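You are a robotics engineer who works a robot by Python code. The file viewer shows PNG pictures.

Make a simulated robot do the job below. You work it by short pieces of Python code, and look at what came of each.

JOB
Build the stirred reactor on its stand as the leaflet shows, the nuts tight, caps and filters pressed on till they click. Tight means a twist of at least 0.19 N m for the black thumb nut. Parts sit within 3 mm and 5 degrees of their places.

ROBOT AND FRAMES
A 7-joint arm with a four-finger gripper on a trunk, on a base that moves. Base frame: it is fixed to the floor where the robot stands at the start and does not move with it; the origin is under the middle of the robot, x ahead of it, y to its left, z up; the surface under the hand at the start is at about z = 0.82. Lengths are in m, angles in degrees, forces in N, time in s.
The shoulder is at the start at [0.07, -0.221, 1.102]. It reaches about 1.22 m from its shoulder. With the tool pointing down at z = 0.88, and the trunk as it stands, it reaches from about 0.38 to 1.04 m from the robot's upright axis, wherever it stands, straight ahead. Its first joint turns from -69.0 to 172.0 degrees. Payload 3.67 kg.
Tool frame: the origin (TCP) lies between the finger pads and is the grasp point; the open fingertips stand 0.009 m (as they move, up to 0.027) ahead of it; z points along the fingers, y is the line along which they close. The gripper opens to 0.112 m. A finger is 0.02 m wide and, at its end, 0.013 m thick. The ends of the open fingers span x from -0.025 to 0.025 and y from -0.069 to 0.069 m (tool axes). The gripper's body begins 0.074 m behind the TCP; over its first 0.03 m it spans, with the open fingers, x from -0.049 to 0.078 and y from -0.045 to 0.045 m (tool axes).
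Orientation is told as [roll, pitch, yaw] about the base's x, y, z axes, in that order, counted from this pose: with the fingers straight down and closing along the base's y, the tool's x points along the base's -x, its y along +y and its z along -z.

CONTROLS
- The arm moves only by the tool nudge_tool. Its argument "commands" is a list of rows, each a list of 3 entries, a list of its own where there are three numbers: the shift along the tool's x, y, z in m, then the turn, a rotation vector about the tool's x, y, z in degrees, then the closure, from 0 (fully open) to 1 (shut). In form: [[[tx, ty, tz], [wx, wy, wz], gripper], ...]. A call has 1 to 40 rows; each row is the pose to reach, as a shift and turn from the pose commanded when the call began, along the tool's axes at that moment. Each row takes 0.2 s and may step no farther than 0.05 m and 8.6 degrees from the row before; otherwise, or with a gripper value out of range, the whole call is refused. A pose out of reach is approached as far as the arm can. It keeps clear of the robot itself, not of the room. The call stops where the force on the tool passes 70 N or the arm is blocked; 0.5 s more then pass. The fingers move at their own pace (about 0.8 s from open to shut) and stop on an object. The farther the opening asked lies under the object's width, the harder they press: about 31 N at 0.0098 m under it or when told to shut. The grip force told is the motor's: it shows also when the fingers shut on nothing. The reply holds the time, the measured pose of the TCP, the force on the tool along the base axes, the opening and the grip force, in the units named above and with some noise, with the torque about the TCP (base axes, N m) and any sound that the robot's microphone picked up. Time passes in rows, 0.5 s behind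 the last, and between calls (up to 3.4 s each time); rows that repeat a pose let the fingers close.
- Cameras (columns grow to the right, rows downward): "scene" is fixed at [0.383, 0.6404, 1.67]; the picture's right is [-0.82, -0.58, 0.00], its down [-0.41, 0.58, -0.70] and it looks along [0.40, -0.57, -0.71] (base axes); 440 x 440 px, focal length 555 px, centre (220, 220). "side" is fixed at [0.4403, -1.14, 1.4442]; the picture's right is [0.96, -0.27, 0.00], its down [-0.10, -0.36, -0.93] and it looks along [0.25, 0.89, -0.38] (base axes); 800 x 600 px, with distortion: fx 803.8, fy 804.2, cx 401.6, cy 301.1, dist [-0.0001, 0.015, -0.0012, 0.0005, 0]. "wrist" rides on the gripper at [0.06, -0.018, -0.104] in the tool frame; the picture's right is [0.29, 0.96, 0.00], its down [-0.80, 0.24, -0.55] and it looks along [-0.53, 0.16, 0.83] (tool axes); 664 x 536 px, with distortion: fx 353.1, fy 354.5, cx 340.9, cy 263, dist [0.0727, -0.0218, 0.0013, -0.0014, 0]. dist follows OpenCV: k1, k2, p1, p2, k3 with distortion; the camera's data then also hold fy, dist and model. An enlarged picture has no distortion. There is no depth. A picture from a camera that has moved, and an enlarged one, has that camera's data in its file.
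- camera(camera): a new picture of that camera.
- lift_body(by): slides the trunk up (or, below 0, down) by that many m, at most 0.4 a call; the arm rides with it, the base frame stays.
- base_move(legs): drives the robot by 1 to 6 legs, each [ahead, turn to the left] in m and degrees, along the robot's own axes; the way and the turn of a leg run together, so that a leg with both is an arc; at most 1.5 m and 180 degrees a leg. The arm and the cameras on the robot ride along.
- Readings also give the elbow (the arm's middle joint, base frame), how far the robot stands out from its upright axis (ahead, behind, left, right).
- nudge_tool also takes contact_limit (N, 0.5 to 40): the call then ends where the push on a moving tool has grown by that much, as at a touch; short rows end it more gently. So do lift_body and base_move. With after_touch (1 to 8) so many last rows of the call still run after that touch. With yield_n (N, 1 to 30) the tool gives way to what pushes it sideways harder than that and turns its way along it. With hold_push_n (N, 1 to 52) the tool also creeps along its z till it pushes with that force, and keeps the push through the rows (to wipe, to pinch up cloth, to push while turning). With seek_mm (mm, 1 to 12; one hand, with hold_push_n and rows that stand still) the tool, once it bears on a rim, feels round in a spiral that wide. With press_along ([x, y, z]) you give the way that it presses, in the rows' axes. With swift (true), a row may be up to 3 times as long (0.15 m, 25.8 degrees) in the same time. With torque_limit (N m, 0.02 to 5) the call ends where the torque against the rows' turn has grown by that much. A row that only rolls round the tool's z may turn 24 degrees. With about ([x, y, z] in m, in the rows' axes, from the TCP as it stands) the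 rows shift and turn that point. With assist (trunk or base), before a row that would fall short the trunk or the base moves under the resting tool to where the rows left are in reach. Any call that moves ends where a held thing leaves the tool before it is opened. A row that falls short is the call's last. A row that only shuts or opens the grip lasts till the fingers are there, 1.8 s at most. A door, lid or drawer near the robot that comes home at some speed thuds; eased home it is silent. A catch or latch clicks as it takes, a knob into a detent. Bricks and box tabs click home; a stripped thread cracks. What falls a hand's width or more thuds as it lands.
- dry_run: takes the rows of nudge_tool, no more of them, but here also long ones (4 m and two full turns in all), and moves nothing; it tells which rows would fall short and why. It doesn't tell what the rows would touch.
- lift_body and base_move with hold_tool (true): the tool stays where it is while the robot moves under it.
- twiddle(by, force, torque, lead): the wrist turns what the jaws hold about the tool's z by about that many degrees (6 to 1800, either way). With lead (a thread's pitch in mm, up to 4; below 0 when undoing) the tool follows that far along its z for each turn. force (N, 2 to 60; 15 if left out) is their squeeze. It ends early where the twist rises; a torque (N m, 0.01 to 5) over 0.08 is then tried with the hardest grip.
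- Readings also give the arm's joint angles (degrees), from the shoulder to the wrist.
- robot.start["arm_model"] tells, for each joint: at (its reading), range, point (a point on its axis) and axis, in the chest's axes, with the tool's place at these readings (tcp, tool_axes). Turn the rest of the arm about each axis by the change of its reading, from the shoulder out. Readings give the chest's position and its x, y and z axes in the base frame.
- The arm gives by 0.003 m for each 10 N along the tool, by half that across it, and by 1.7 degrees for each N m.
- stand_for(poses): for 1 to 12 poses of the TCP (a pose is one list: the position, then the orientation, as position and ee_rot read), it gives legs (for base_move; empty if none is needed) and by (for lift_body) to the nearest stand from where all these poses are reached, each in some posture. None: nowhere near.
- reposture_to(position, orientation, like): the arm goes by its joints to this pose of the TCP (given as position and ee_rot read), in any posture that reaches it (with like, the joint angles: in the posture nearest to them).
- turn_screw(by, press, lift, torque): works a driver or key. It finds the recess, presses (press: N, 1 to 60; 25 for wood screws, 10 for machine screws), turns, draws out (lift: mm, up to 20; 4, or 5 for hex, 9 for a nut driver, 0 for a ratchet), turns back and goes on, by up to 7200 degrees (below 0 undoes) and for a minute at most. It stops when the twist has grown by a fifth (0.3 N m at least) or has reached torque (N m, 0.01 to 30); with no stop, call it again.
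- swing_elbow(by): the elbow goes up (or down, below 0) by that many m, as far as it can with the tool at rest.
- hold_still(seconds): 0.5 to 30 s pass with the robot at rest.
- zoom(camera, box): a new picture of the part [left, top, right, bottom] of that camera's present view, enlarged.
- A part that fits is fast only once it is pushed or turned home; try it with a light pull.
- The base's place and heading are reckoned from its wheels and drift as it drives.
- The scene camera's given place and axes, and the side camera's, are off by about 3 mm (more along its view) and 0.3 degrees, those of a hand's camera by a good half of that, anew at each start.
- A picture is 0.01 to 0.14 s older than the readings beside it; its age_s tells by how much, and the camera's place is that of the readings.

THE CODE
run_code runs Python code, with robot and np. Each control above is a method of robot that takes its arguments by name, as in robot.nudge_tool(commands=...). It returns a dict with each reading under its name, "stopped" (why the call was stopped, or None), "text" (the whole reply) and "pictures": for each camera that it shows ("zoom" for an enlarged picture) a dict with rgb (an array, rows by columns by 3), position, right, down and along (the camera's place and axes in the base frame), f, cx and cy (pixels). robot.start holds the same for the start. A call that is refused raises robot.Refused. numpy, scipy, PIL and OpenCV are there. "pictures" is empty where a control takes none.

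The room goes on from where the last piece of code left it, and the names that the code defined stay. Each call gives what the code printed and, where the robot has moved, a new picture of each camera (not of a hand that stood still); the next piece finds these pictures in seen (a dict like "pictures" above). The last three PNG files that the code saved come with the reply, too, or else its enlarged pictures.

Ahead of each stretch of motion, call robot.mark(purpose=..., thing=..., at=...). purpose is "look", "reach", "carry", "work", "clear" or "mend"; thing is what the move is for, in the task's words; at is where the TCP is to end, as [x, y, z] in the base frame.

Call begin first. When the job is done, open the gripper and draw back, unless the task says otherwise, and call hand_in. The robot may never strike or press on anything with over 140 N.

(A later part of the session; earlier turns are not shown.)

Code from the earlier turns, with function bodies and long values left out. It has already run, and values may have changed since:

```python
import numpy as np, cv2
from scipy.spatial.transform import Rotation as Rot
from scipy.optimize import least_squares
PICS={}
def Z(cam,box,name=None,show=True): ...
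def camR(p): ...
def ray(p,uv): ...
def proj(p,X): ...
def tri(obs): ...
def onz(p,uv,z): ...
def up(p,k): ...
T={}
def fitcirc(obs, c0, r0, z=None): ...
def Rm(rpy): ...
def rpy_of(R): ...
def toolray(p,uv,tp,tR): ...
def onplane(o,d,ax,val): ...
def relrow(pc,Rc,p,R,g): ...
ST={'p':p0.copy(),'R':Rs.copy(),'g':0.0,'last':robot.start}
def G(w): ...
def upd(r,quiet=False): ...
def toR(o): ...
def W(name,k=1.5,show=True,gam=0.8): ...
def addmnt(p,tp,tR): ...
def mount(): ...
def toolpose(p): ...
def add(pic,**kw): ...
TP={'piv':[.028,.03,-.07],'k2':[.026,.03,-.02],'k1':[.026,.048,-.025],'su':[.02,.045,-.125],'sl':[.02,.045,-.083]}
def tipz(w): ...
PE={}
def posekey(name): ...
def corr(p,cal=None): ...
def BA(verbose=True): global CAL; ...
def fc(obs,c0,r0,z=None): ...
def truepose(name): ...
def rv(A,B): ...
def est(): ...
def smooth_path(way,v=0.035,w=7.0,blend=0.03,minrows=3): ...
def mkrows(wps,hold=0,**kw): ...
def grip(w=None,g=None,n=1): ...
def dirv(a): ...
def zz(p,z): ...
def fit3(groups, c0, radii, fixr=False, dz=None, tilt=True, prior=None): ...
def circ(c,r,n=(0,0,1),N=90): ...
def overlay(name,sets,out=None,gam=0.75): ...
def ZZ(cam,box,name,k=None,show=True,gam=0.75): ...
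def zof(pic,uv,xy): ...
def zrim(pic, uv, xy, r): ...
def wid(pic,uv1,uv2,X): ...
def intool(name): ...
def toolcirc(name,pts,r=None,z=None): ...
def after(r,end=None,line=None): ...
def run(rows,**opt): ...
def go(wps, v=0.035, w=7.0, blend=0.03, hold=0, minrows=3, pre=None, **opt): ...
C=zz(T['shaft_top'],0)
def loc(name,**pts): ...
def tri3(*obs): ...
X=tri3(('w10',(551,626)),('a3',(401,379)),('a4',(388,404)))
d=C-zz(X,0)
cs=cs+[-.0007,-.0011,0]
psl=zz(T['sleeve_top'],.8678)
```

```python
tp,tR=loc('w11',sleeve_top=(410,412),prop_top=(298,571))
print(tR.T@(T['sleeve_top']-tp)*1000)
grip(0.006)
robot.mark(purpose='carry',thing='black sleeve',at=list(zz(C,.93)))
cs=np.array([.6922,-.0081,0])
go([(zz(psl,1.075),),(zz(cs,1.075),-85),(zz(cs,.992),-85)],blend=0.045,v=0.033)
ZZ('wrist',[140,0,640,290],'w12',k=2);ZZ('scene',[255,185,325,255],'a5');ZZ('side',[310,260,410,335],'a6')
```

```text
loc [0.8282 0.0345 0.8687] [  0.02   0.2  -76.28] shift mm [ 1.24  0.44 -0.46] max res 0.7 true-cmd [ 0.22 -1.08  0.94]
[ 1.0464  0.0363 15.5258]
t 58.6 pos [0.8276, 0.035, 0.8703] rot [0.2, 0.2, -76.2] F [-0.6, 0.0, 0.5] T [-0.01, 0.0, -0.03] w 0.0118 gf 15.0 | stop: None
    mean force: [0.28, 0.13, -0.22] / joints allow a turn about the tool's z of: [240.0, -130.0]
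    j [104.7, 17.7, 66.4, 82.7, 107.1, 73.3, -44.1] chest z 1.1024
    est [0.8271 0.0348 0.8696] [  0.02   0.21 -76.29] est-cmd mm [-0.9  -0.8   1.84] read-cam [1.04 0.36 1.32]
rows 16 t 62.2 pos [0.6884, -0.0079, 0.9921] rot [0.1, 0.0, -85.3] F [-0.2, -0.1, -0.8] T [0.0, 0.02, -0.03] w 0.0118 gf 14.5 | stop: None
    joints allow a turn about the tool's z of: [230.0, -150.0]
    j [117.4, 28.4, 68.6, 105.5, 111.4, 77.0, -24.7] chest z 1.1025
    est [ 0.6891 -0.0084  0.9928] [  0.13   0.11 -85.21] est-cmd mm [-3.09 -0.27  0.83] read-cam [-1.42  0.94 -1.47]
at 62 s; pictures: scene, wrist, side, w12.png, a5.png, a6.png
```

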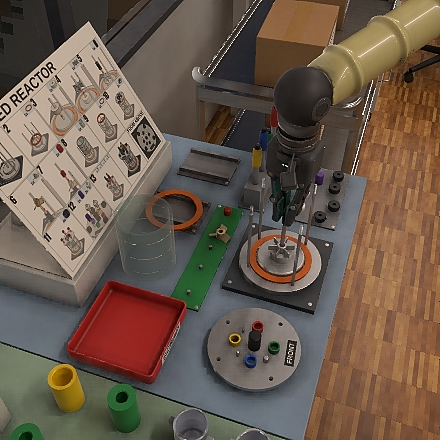

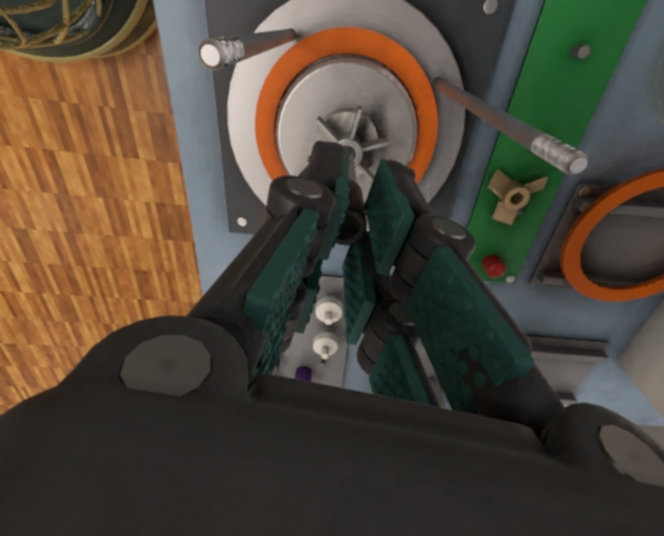

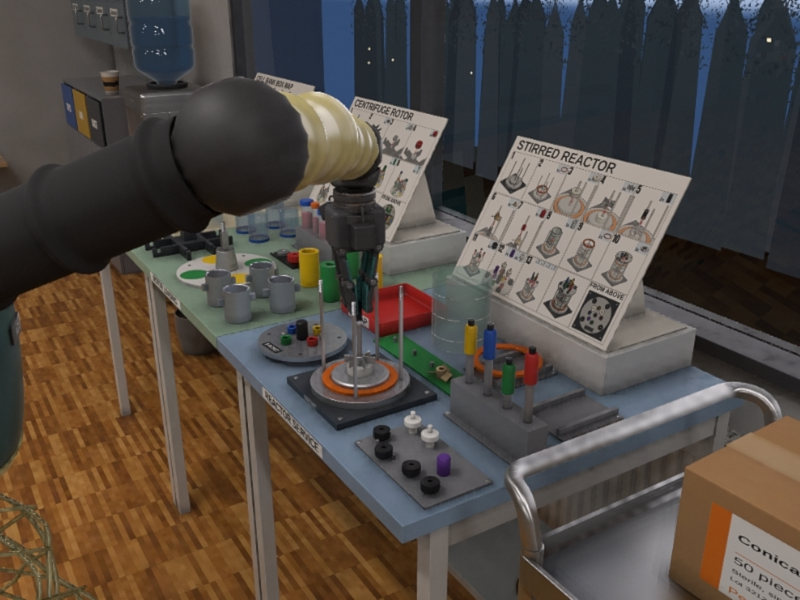

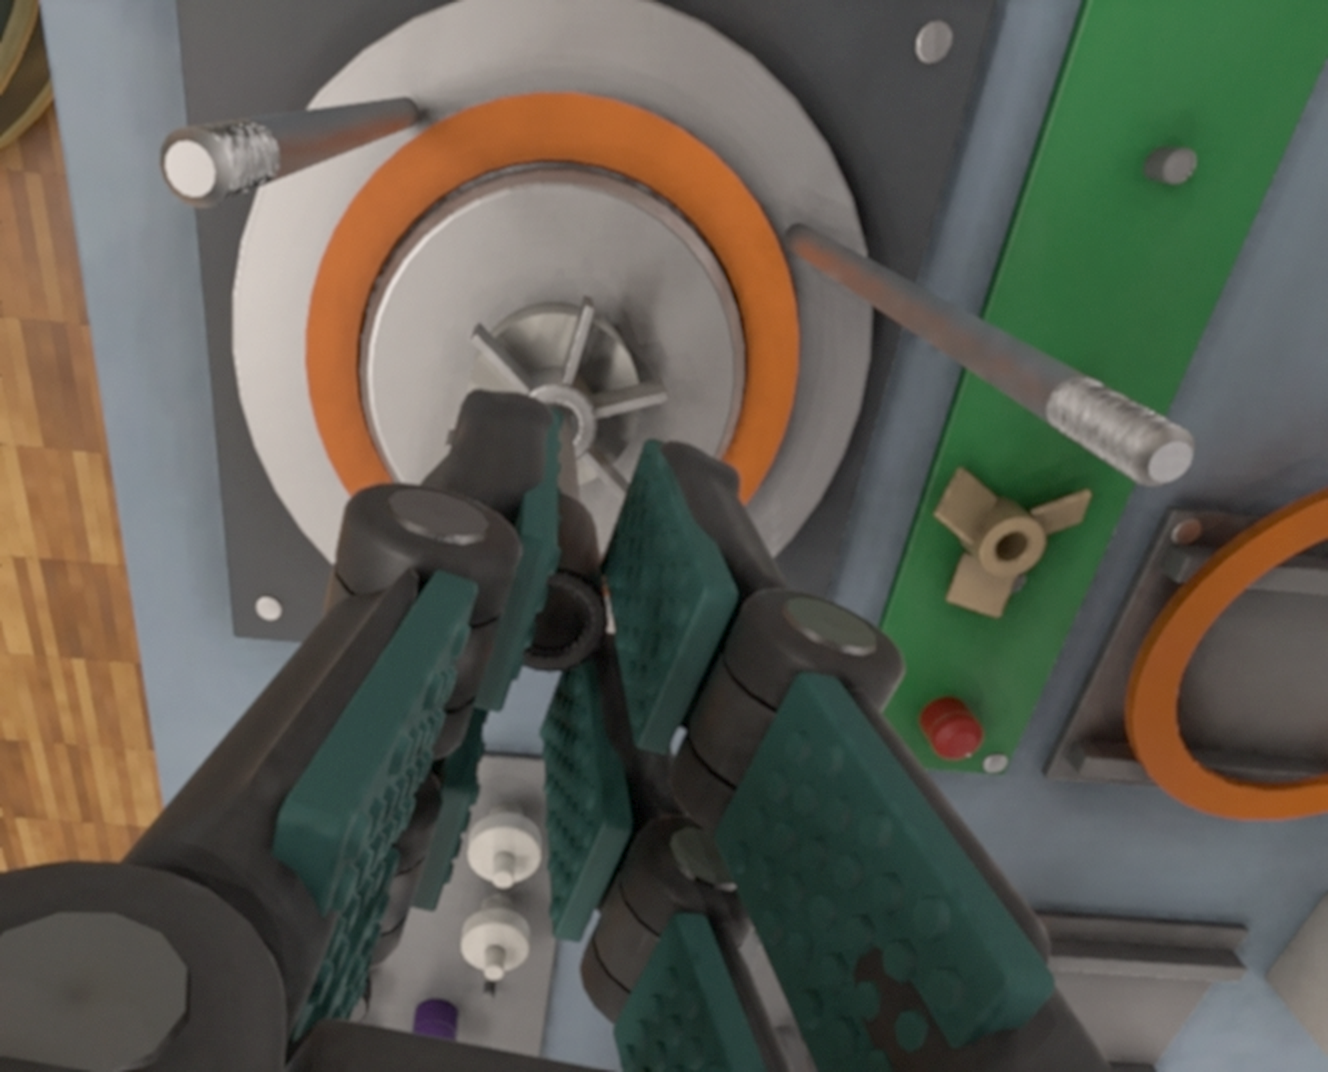

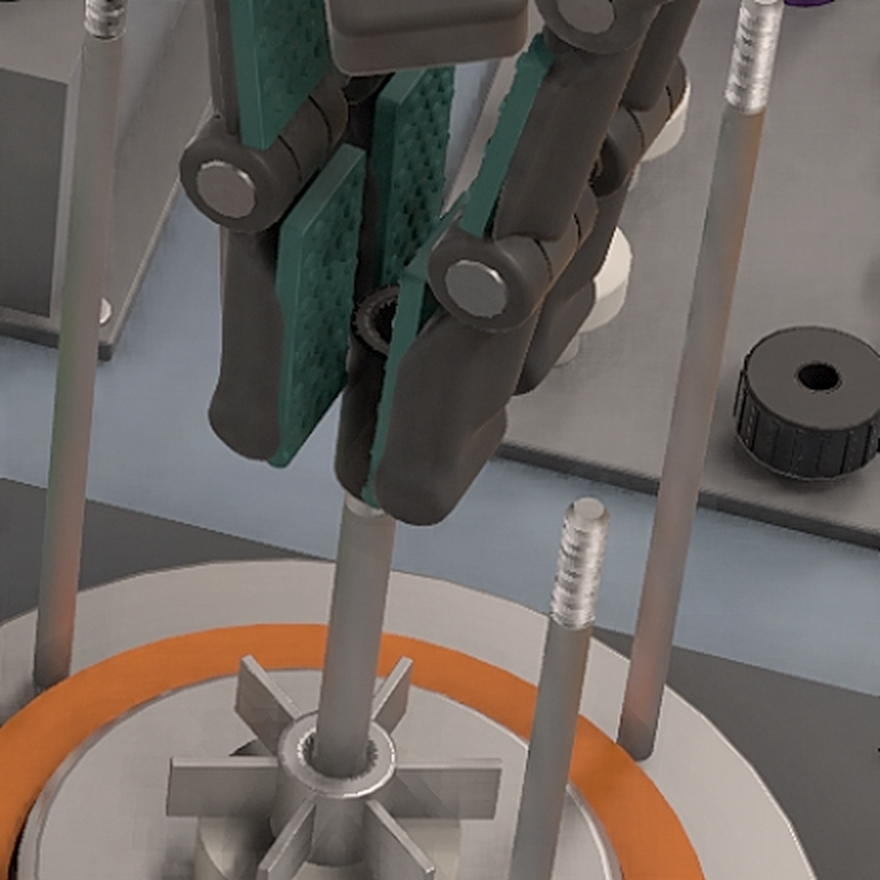

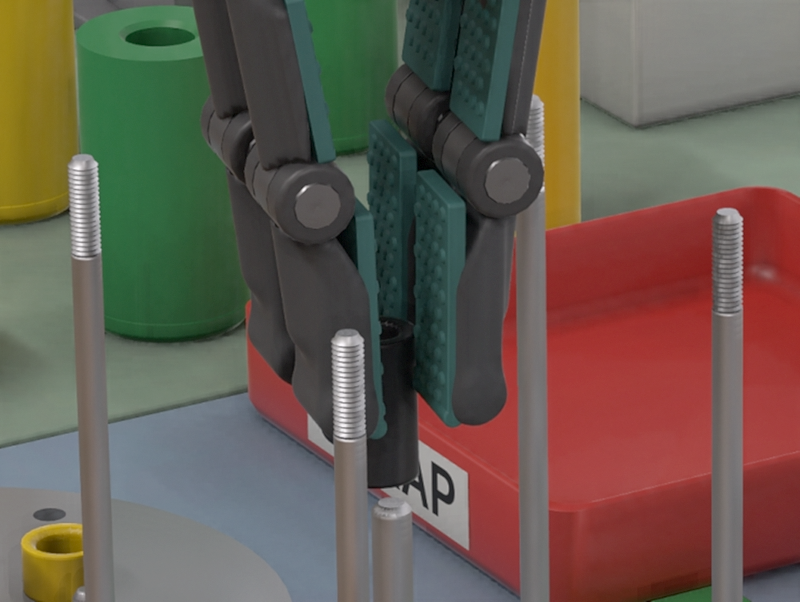

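```python
tp,tR=loc('w12',FL_top=(190,168),BL_top=(1169,460),scr_BL=(933,42),scr_FR=(268,608),prop_top=(1011,545),filt1=(503,879),filt2=(494,973),redcap_top=(956,738),strip2=(994,763),ringAs=(1186,531))
def tc(tp,tR,x,y,z,r): return circ(tp+tR@np.array([x,y,z]),r,-tR[:,2],N=40)
for n in ('a5','a6','w12'): overlay(n,[tc(tp,tR,0,0,.0155,.008),tc(tp,tR,0,0,.045,.008)])
```

```text
loc [ 0.6895 -0.0081  0.993 ] [  0.21   0.09 -85.22] shift mm [-0.28  0.74 -0.48] max res 2.1 true-cmd [-2.72  0.04  1.03]
at 62 s; pictures: a5_o.png, a6_o.png, w12_o.png
```

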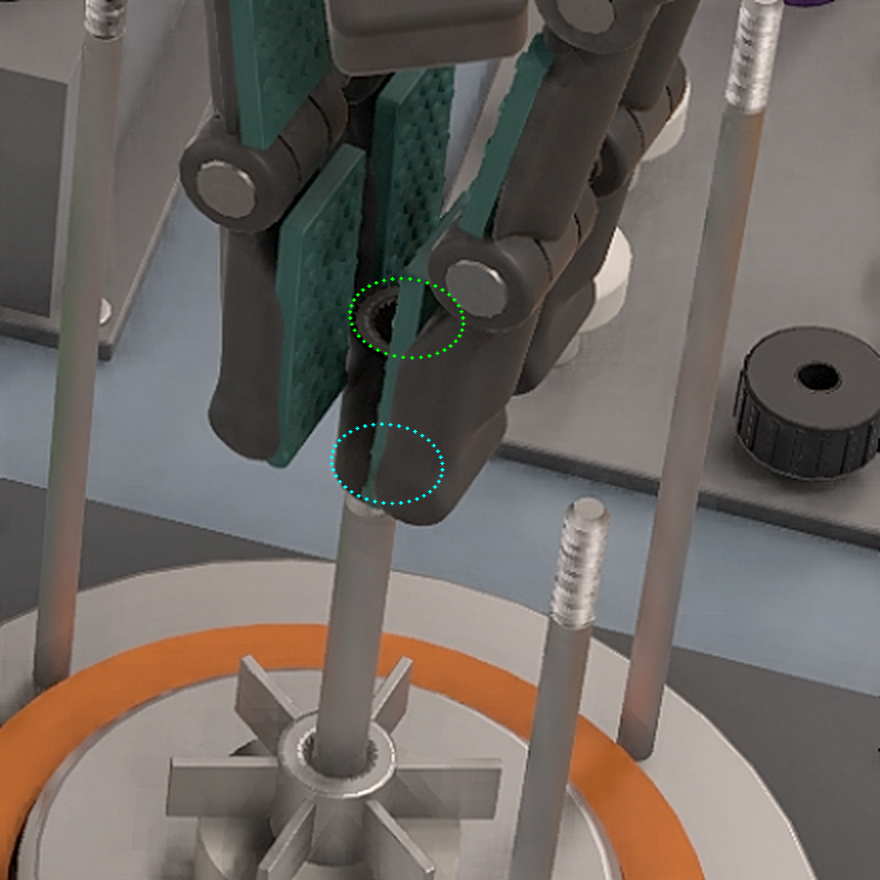

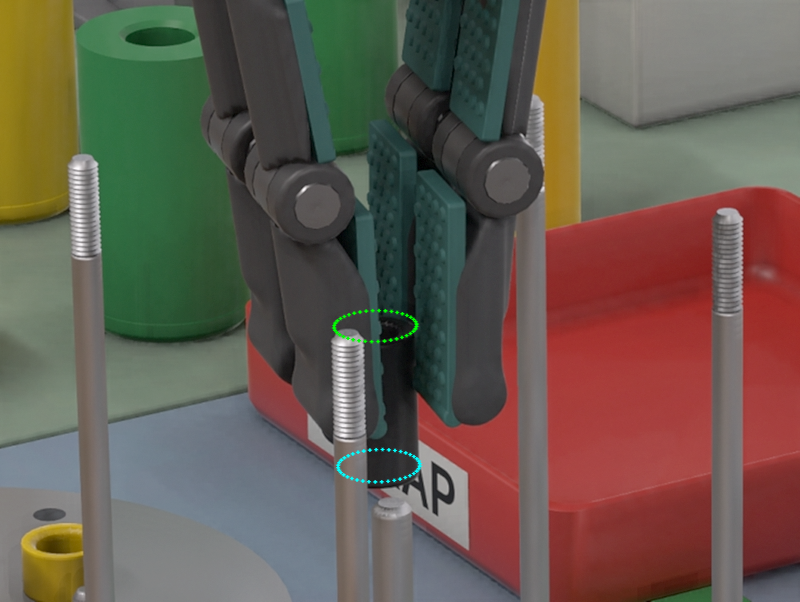

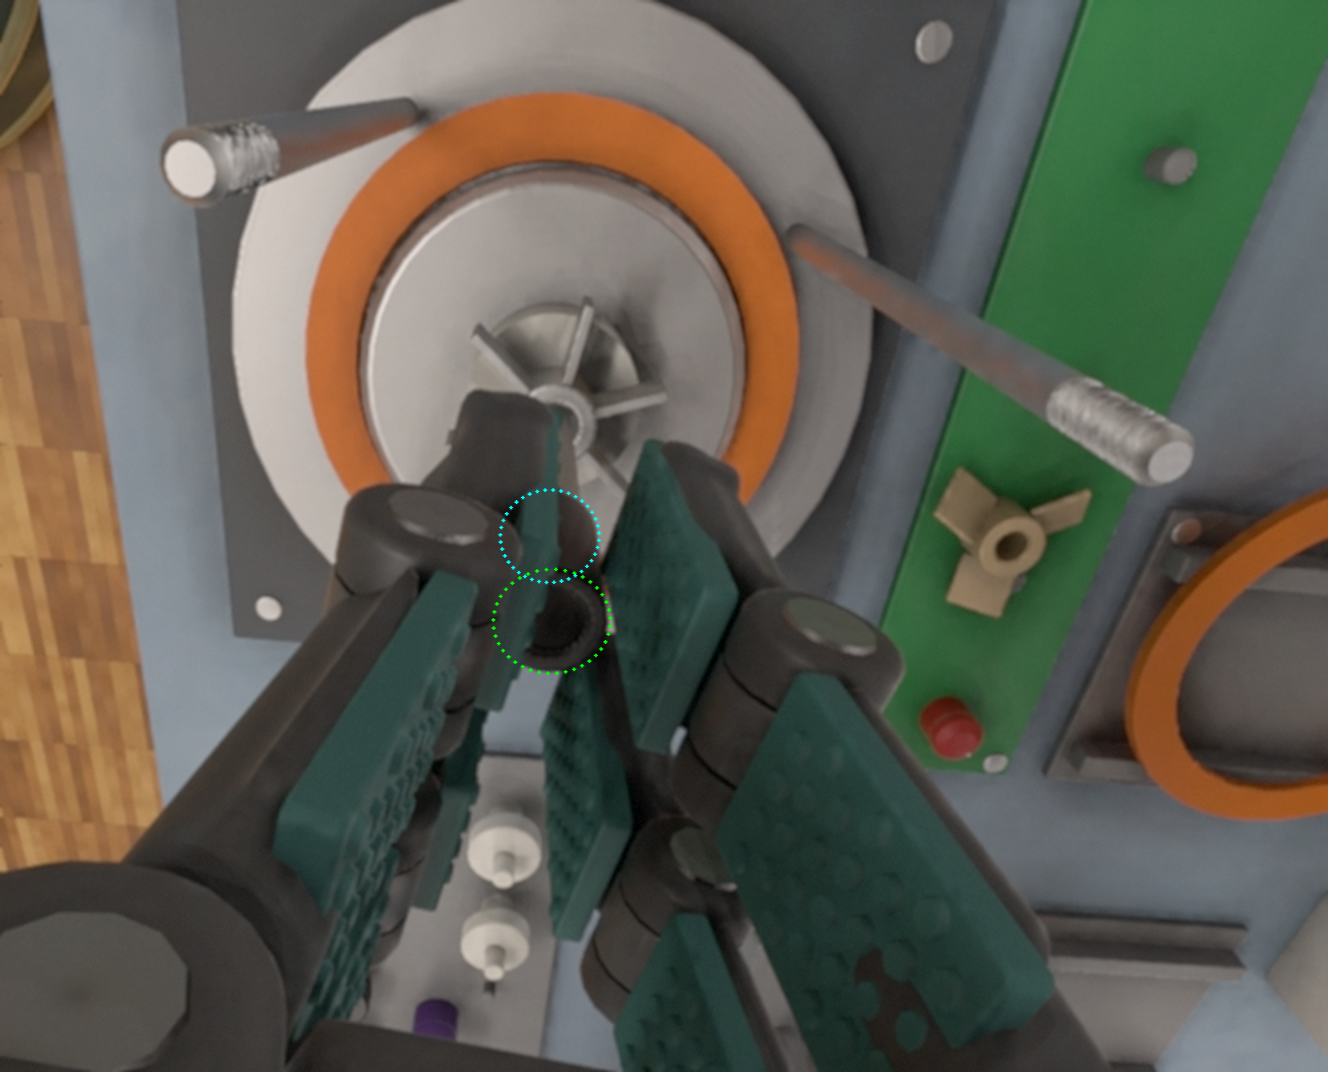

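```python
cs=zz(ST['cp'],0)+[.0017,-.0004,0]
go([(zz(cs,.988),),(zz(cs,.9268),)],v=0.006,blend=0.002,contact_limit=8)
ZZ('side',[295,300,428,400],'t2')
```

```text
rows 14 t 65.8 pos [0.6941, -0.0085, 0.9317] rot [-0.2, 0.1, -85.2] F [-5.4, 0.3, -0.3] T [-0.01, 0.11, 0.0] w 0.0118 gf 14.7 | stop: stopped in row 13: the force on the tool changed by as much as was asked; the commanded pose now lies on the row's line, as far along as the tool got
    joints allow a turn about the tool's z of: [230.0, -150.0] / stopped in row 13: the force on the tool changed by as much as was asked; the commanded pose now lies on the row's line, as far along as the tool got
    j [113.6, 28.0, 66.6, 106.0, 107.6, 73.7, -23.8] chest z 1.1018
    est [ 0.6934 -0.0086  0.9317] [ -0.2    0.02 -85.07] est-cmd mm [-0.53 -0.08  0.  ] read-cam [ 1.47  0.15 -0.1 ]
at 66 s; pictures: scene, wrist, side, t2.png
```

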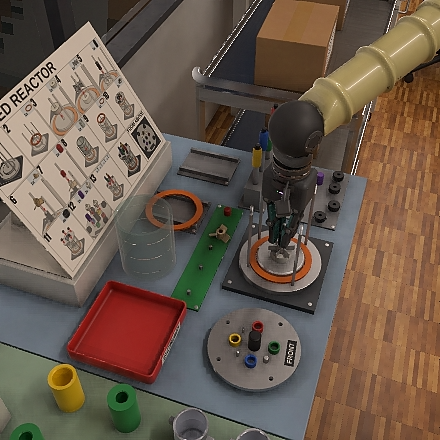

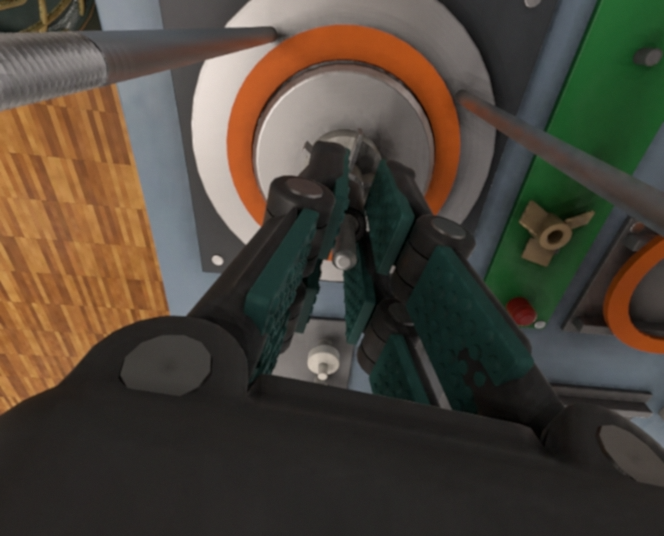

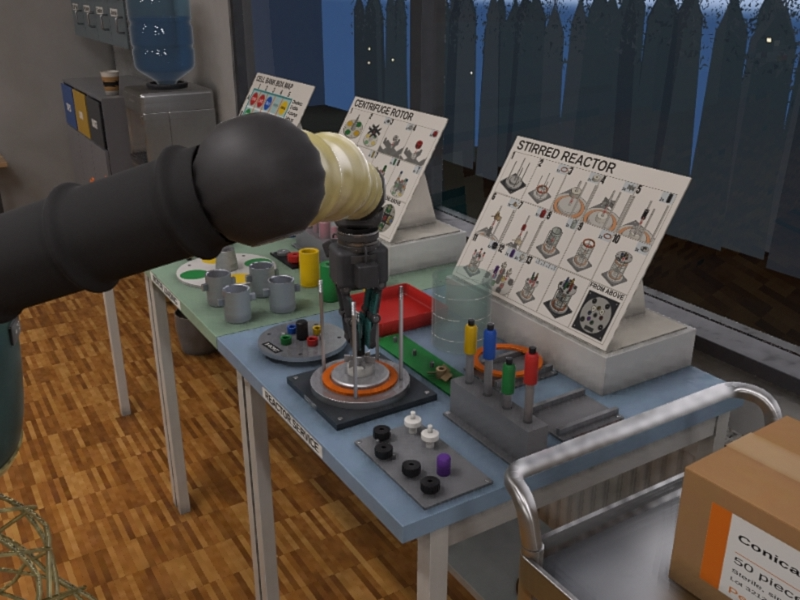

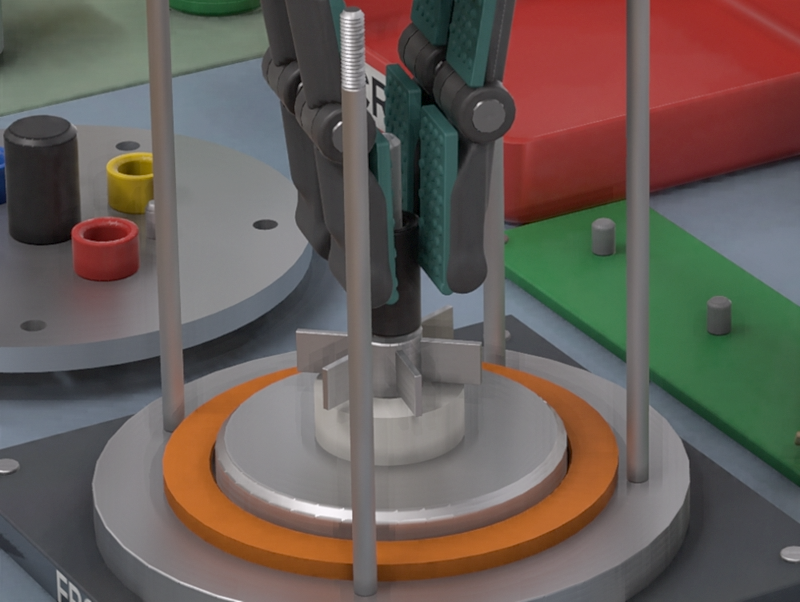

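```python
def Zat(cam,X,half,name,show=True,k=None,gam=0.75):
    p=robot.camera(camera=cam)['pictures'][cam]; p['cam']=cam; u,v=proj(corr(p),X)[0]; h,w=p['rgb'].shape[:2]
    a=half*p['f']/np.linalg.norm(np.array(X)-p['position']); b=a*h/w
    a=max(a,8);b=max(b,8)
    return ZZ(cam,[max(0,u-a),max(0,v-b),min(w,u+a),min(h,v+b)],name,k=k,show=show,gam=gam)
X=T['prop_top']-[0,0,.007]
for cam,n in (('side','p1'),('scene','p2'),('wrist','p3')): q=Zat(cam,X,.035,n); print(q['f'])
```

```text
12714.5
14360.0
3856.2000000000003
at 66 s; pictures: p1.png, p2.png, p3.png
```

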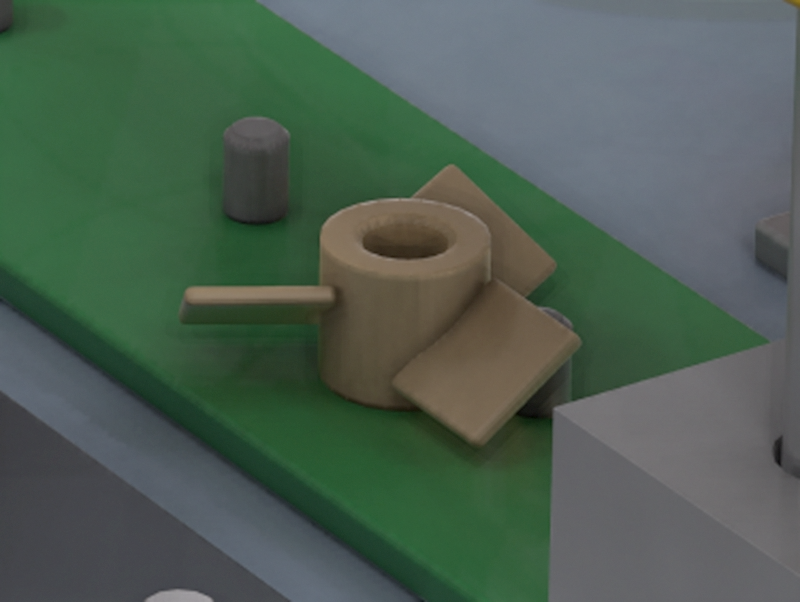

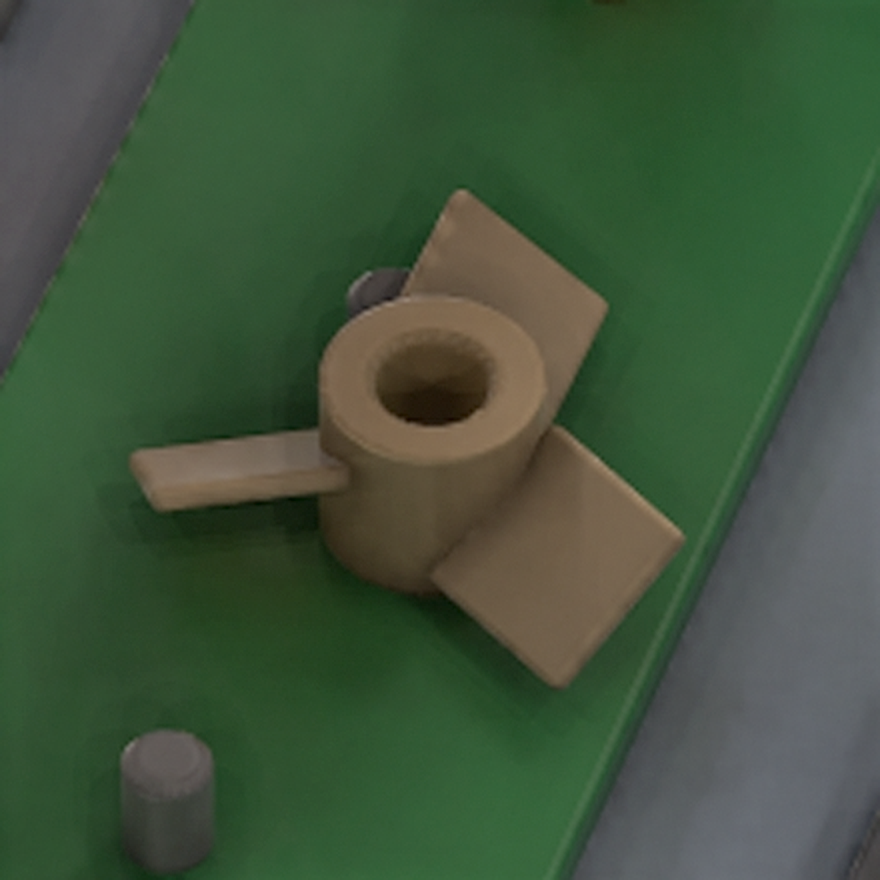

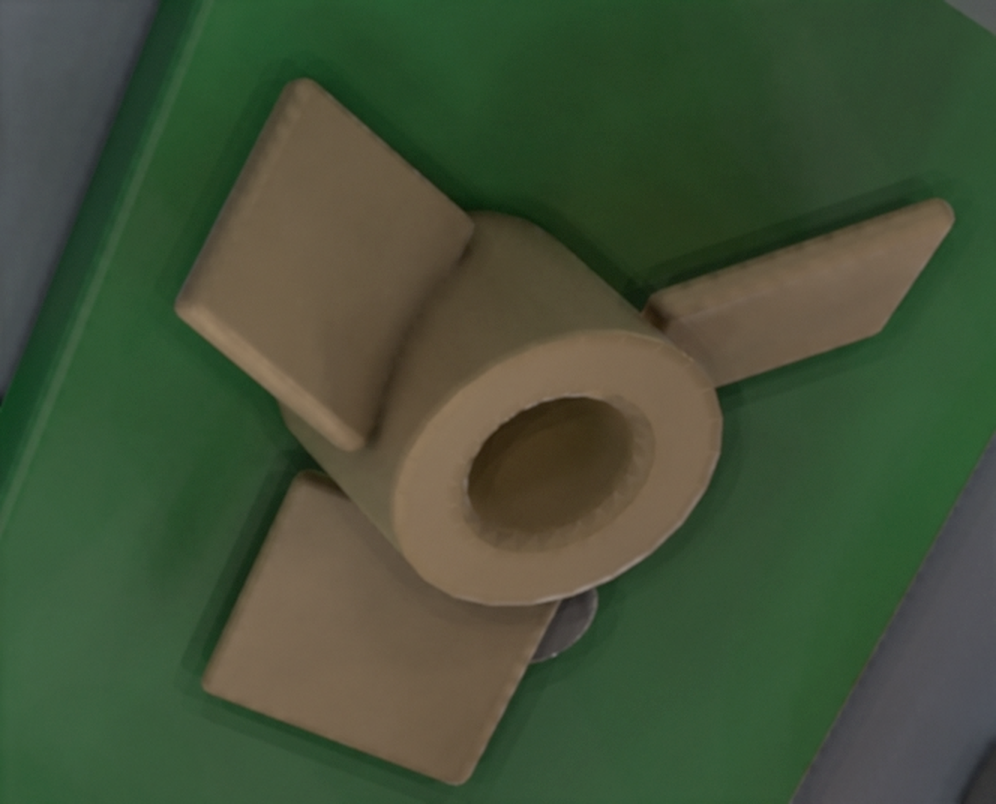

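```python
loc('p3',prop_top=(559,473))
hub=tri3(('p1',(405,235)),('p2',(434,377)),('p3',(559,473)))
BLD={}
for k,o in {'S hi':[('p1',(579,340)),('p2',(461,192)),('p3',(460,778))],'S lo':[('p1',(478,440)),('p2',(605,305)),('p3',(207,683))],
 'W hi':[('p1',(188,291)),('p2',(682,536)),('p3',(180,305))],'W lo':[('p2',(558,682)),('p3',(305,85))],
 'NE hi':[('p1',(453,168)),('p2',(135,458)),('p3',(948,210))],'NE lo':[('p1',(553,265)),('p3',(882,330))],
 'S root hi':[('p1',(495,282))+(),('p2',(395,312))],'peg':[('p1',(545,320)),('p2',(392,296))],'W root hi':[('p2',(556,430)),('p3',(358,440))]}.items():
    X=tri3(*o)-hub; BLD[k]=X; print('   ',k,np.round(X*1000,1),'r',round(np.hypot(*X[:2])*1000,1),'ang',round(np.degrees(np.arctan2(X[1],X[0])),1))
print(wid('p1',(319,260),(491,260),hub),zrim('p1',(400,408),hub,.009)-hub[2])
```

```text
loc [ 0.6926 -0.0082  0.9316] [ -0.2    0.03 -85.07] shift mm [-0.05  0.4  -0.15] max res 0.1 true-cmd [-1.26  0.26 -0.1 ]
tri [ 0.8311 -0.0047  0.8392] [0.03, 0.11, 0.12]
tri [ 0.8432 -0.0255  0.8355] [0.09, 0.2, 0.24]
    S hi [ 12.1 -20.9  -3.8] r 24.1 ang -59.8
tri [ 0.8311 -0.0287  0.827 ] [0.22, 0.17, 0.29]
    S lo [  0.  -24.  -12.2] r 24.0 ang -89.9
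tri [ 0.807  -0.0047  0.8358] [0.29, 0.14, 0.43]
    W hi [-24.1  -0.   -3.5] r 24.1 ang -179.9
tri [0.8104 0.0074 0.8273] [0.12, 0.12]
    W lo [-20.7  12.1 -11.9] r 24.0 ang 149.8
tri [0.8442 0.0156 0.8362] [1.03, 2.49, 1.51]
    NE hi [13.1 20.2 -3. ] r 24.1 ang 57.0
tri [0.8521 0.0072 0.8272] [0.21, 0.21]
    NE lo [ 21.   11.8 -12.1] r 24.1 ang 29.4
tri [ 0.8392 -0.0112  0.836 ] [0.32, 0.32]
    S root hi [ 8.1 -6.6 -3.3] r 10.5 ang -38.9
tri [ 0.8429 -0.0154  0.8327] [0.26, 0.26]
    peg [ 11.8 -10.7  -6.6] r 15.9 ang -42.1
tri [ 0.8215 -0.008   0.8361] [0.15, 0.15]
    W root hi [-9.6 -3.4 -3.1] r 10.2 ang -160.8
0.01806683165738399 -0.01576300340067771
at 66 s; pictures: none, as the robot has not moved
```

```python
import inspect
TAIL=[5.5,1.7]
def smooth_path(way,v=0.035,w=7.0,blend=0.03,minrows=3):
    P=[np.array(x[0],float) for x in way]; Rr=[x[1] for x in way]; Gs=[x[2] for x in way]
    L=[max(np.linalg.norm(P[i+1]-P[i]),np.degrees(Rot.from_matrix(Rr[i].T@Rr[i+1]).magnitude())*v/w,1e-5) for i in range(len(P)-1)]
    S=np.r_[0,np.cumsum(L)]
    def at(s):
        i=int(np.clip(np.searchsorted(S,s)-1,0,len(L)-1)); u=np.clip((s-S[i])/L[i],0,1)
        return P[i]+u*(P[i+1]-P[i]), Rr[i]@Rot.from_rotvec(u*Rot.from_matrix(Rr[i].T@Rr[i+1]).as_rotvec()).as_matrix(), Gs[i]+u*(Gs[i+1]-Gs[i])
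    def pos(s):
        for i in range(1,len(P)-1):
            b=min(blend,L[i-1]/2,L[i]/2)
            if abs(s-S[i])<b:
                u=(s-S[i]+b)/(2*b); A=at(S[i]-b)[0];C=at(S[i]+b)[0]
                return (1-u)**2*A+2*u*(1-u)*P[i]+u*u*C
        return at(s)[0]
    n=minrows; ta,te=TAIL if (v>0.012 and len(P)>2) else (2.5,1.2)
    while True:
        i=np.arange(n); wt=np.minimum(1,np.minimum((i+0.7)/2.4,((n-i-0.3)/ta)**te))
        if S[-1]/wt.sum()<=v or n>=39: break
        n+=1
    ss=np.cumsum(wt)/wt.sum()*S[-1]
    return [(pos(s),at(s)[1],at(s)[2]) for s in ss]
robot.mark(purpose='clear',thing='black sleeve',at=list(zz(C,1.04)))
go([(zz(C,1.04),)],v=0.03,pre=0.026)
off=np.array([.0065,-.0027,0])
pp=zz(hub-Rm([0,0,-45])@off,.8516)
robot.mark(purpose='reach',thing='brass impeller',at=list(pp))
go([(zz(pp,1.05),-52,G(.051)),(zz(pp,.96),-45),(pp,)],blend=0.03,v=0.03)
ZZ('wrist',[200,80,560,360],'w13');Zat('scene',hub,.06,'t1');Zat('side',hub,.06,'t2')
```

```text
rows 7 t 68.4 pos [0.6911, -0.009, 1.0404] rot [-0.2, 0.2, -85.2] F [-0.8, -0.3, -0.1] T [0.03, -0.02, -0.01] w 0.0264 gf 0.0 | stop: None
    joints allow a turn about the tool's z of: [230.0, -150.0]
    j [119.7, 28.5, 70.6, 103.6, 114.7, 80.4, -26.4] chest z 1.1019
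    est [ 0.6915 -0.009   1.0405] [ -0.19   0.23 -85.06] est-cmd mm [-0.32 -0.29  0.49] read-cam [-0.79 -0.04 -0.18]
rows 16 t 71.9 pos [0.838, -0.0097, 0.8526] rot [-0.1, 0.1, -45.2] F [-0.9, 0.2, -0.3] T [0.0, -0.01, -0.02] w 0.0508 gf 0.0 | stop: None
    joints allow a turn about the tool's z of: [280.0, -90.0]
    j [101.4, 21.9, 69.4, 83.2, 103.0, 75.5, -77.2] chest z 1.1019
    est [ 0.8373 -0.0092  0.8531] [ -0.12   0.13 -45.34] est-cmd mm [-0.33 -1.81  1.55] read-cam [ 1.47 -1.08 -1.09]
at 72 s; pictures: scene, wrist, side, w13.png, t1.png, t2.png
```

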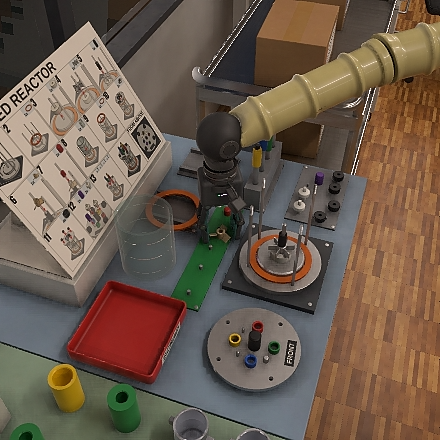

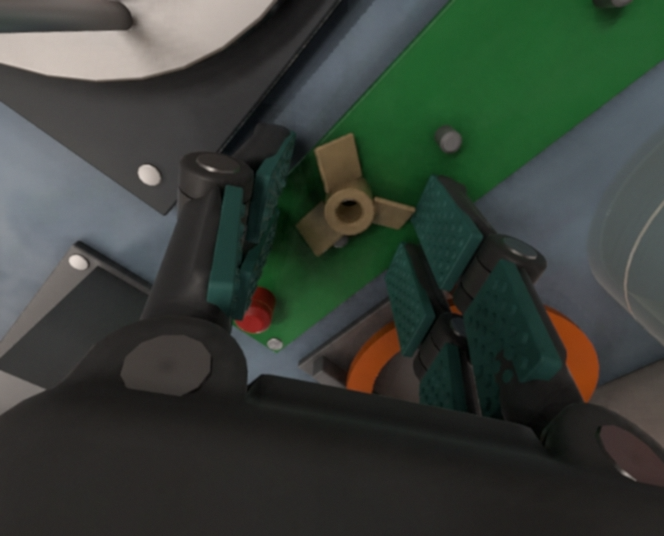

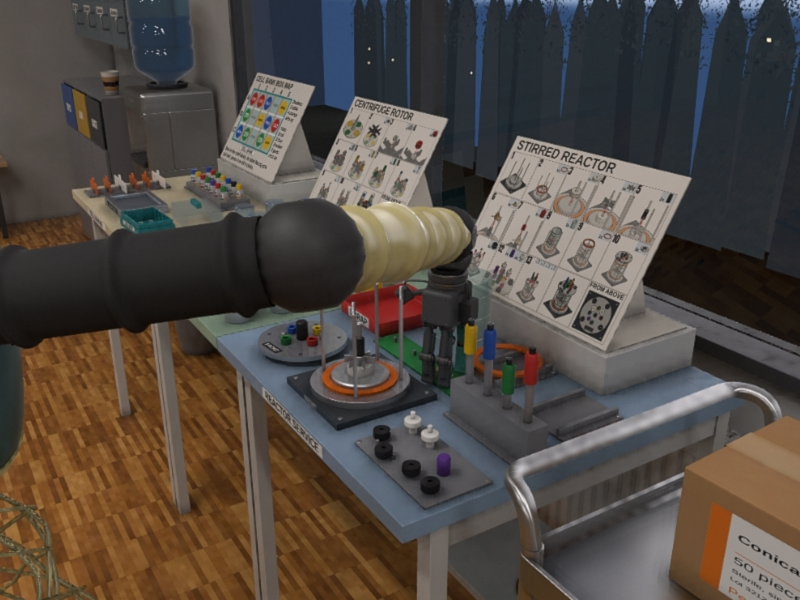

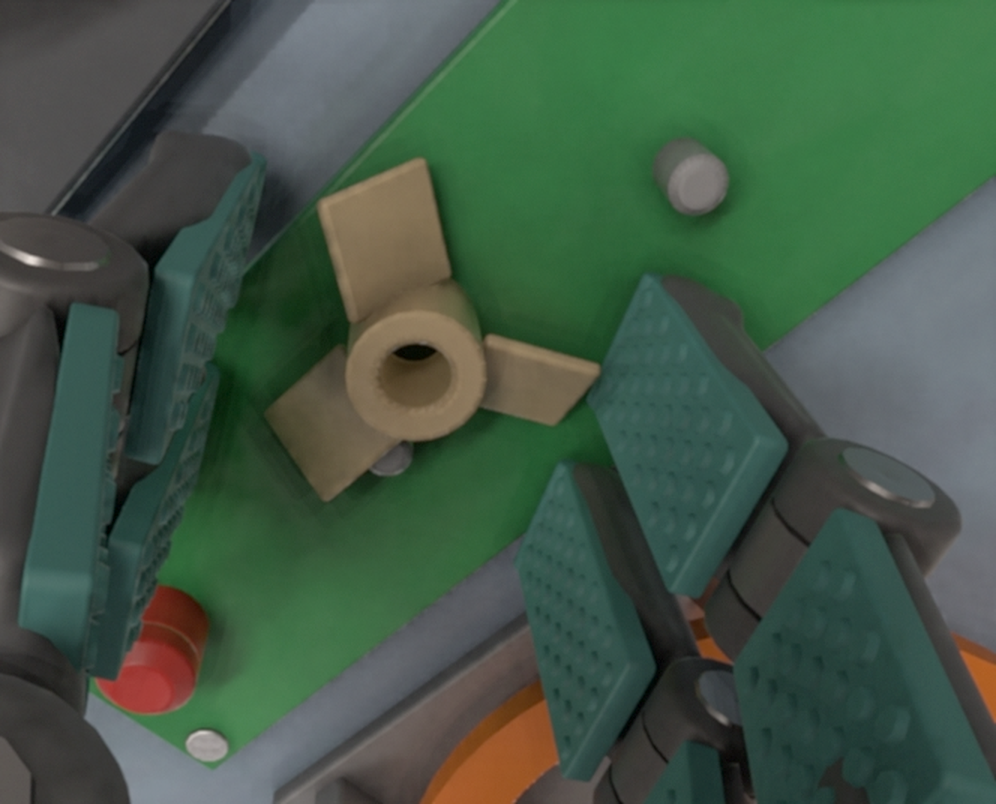

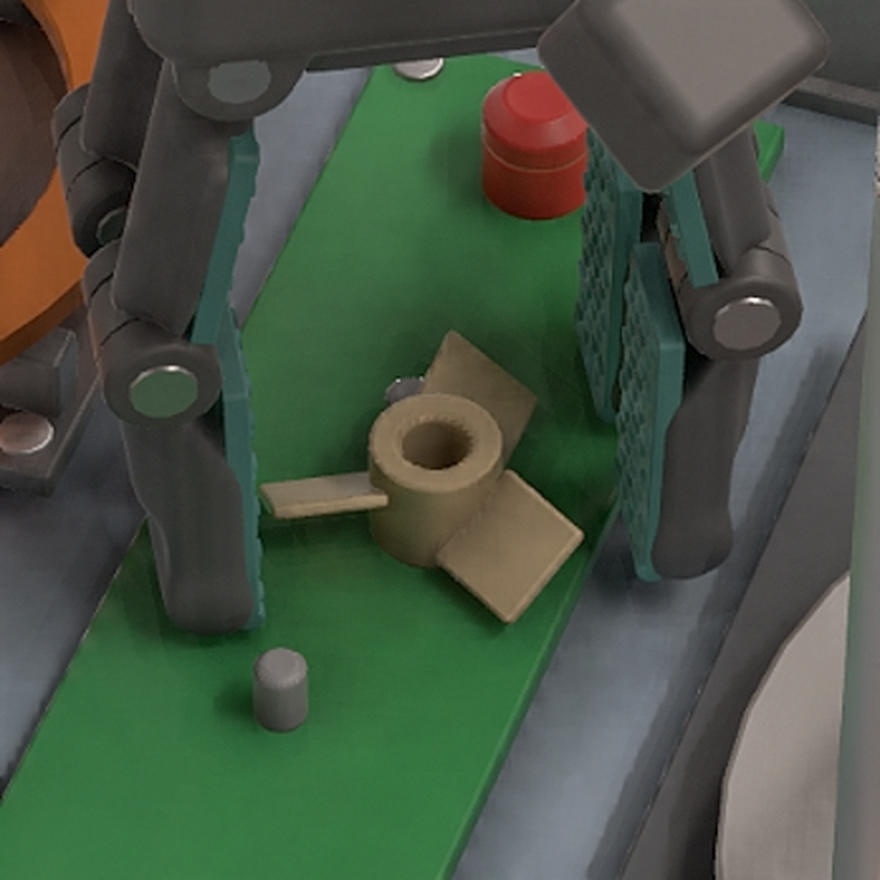

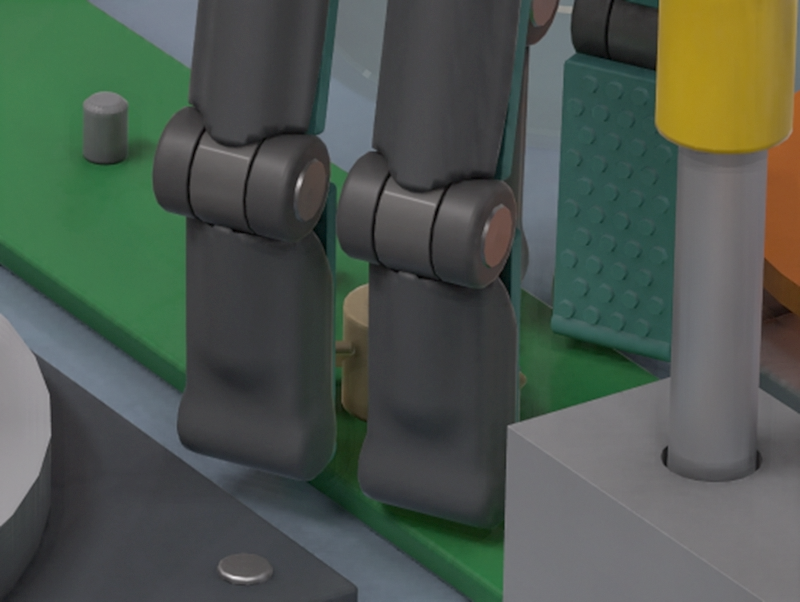

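```python
def posefrom(name,knuckles,w,**pts):
    # hand pose from the hand picture's marks plus the knuckle discs seen in the fixed cameras: (pic,sx,sy,uv)
    p=PICS[name]; key=tuple(np.round(p['position'],4)); K=np.array([.0262,w/2+.0128,tipz(w)-.0487])
    def res(e):
        PE[key]=e; q=corr(name); out=[]
        for k,uv in pts.items():
            o,d=ray(q,uv); r=T[k]-o; out+=list((r-d*(r@d))/np.hypot(.0002,np.linalg.norm(r)*1.2/p['f']))
        tp,tR=truepose(name)
        for pic,sx,sy,uv in knuckles:
            o,d=ray(corr(pic),uv); r=tp+tR@(K*[sx,sy,1])-o; out+=list((r-d*(r@d))/.0004)
        return np.r_[out,e[:3]/.001,e[3:]/np.radians(.08)]
    s=least_squares(res,np.zeros(6),x_scale=.001); res(s.x); add(name,**pts)
    tp,tR=truepose(name); print('loc',tp,np.round(rpy_of(tR),2),'shift mm',np.round(s.x[:3]*1000,2),'max res',np.abs(s.fun[:-6]).max().round(1),'true-cmd',np.round((tp-ST['cp'])*1000,2)); return tp,tR
print({k:TP[k] for k in ('k1','k2','k3','k4')})
tp,tR=posefrom('w13',[('t1',1,1,(163,391)),('t1',1,-1,(747,321)),('t2',-1,-1,(497,235))],.0508,prop_top=(416,375),strip2=(207,745),redcap_top=(148,682))
print('hub',tR.T@(hub-tp)*1000)
for k in ('S lo','W hi','NE hi','NE lo','peg'): print(k,tR.T@(hub+BLD[k]-tp)*1000)
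print('strip',(tp[2]-.8236)*1000,'tip',tipz(.041)*1000)
```

```text
{'k1': array([ 0.0258,  0.0508, -0.0258]), 'k2': array([ 0.0262,  0.0334, -0.0218]), 'k3': array([ 0.0261,  0.0222, -0.0217]), 'k4': array([ 0.026 ,  0.0317, -0.0211])}
loc [ 0.8367 -0.0092  0.8531] [ -0.1    0.12 -45.33] shift mm [ 0.17 -0.52 -0.57] max res 1.4 true-cmd [-0.84 -1.83  1.48]
hub [ 7.1611 -0.83   13.8761]
S lo [ -9.9787 -17.6764  26.101 ]
W hi [ 24.0795 -17.9811  17.3943]
NE hi [12.3129 22.7488 16.8772]
NE lo [ 0.7887 22.4461 25.8839]
peg [-8.7652  0.0736 20.3983]
strip 29.47889034585105 tip 26.882629783140455
at 72 s; pictures: none, as the robot has not moved
```

```python
run([[[.0003,.0007,.0006],[0,0,0],ST['g']],[[.0007,.0014,.0013],[0,0,0],ST['g']]])
grip(0.034)
ZZ('wrist',[200,80,560,360],'w14');Zat('scene',hub,.06,'t1')
```

```text
rows 2 t 72.4 pos [0.8376, -0.0073, 0.8503] rot [-0.1, 0.1, -45.2] F [-0.8, -0.6, 0.9] T [-0.03, -0.08, 0.01] w 0.0508 gf 0.0 | stop: None
    joints allow a turn about the tool's z of: [280.0, -90.0]
    j [101.3, 21.8, 69.3, 83.0, 103.0, 75.4, -77.1] chest z 1.1019
    est [ 0.838  -0.0077  0.851 ] [ -0.11   0.15 -45.23] est-cmd mm [-0.08 -1.8   0.67] read-cam [-0.81  0.73 -1.33]
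t 73.2 pos [0.8374, -0.0074, 0.8522] rot [0.0, 0.1, -45.2] F [-0.1, -0.6, 1.8] T [-0.04, -0.09, -0.03] w 0.0411 gf 19.1 | stop: None
    mean force: [-0.22, -0.43, 1.94] / joints allow a turn about the tool's z of: [280.0, -90.0]
    j [101.4, 21.8, 69.3, 83.1, 102.9, 75.3, -77.0] chest z 1.1019
    est [ 0.8369 -0.0076  0.8519] [ -0.02   0.07 -45.31] est-cmd mm [-1.2  -1.72  1.6 ] read-cam [1.04 0.37 0.6 ]
at 73 s; pictures: scene, wrist, side, w14.png, t1.png
```

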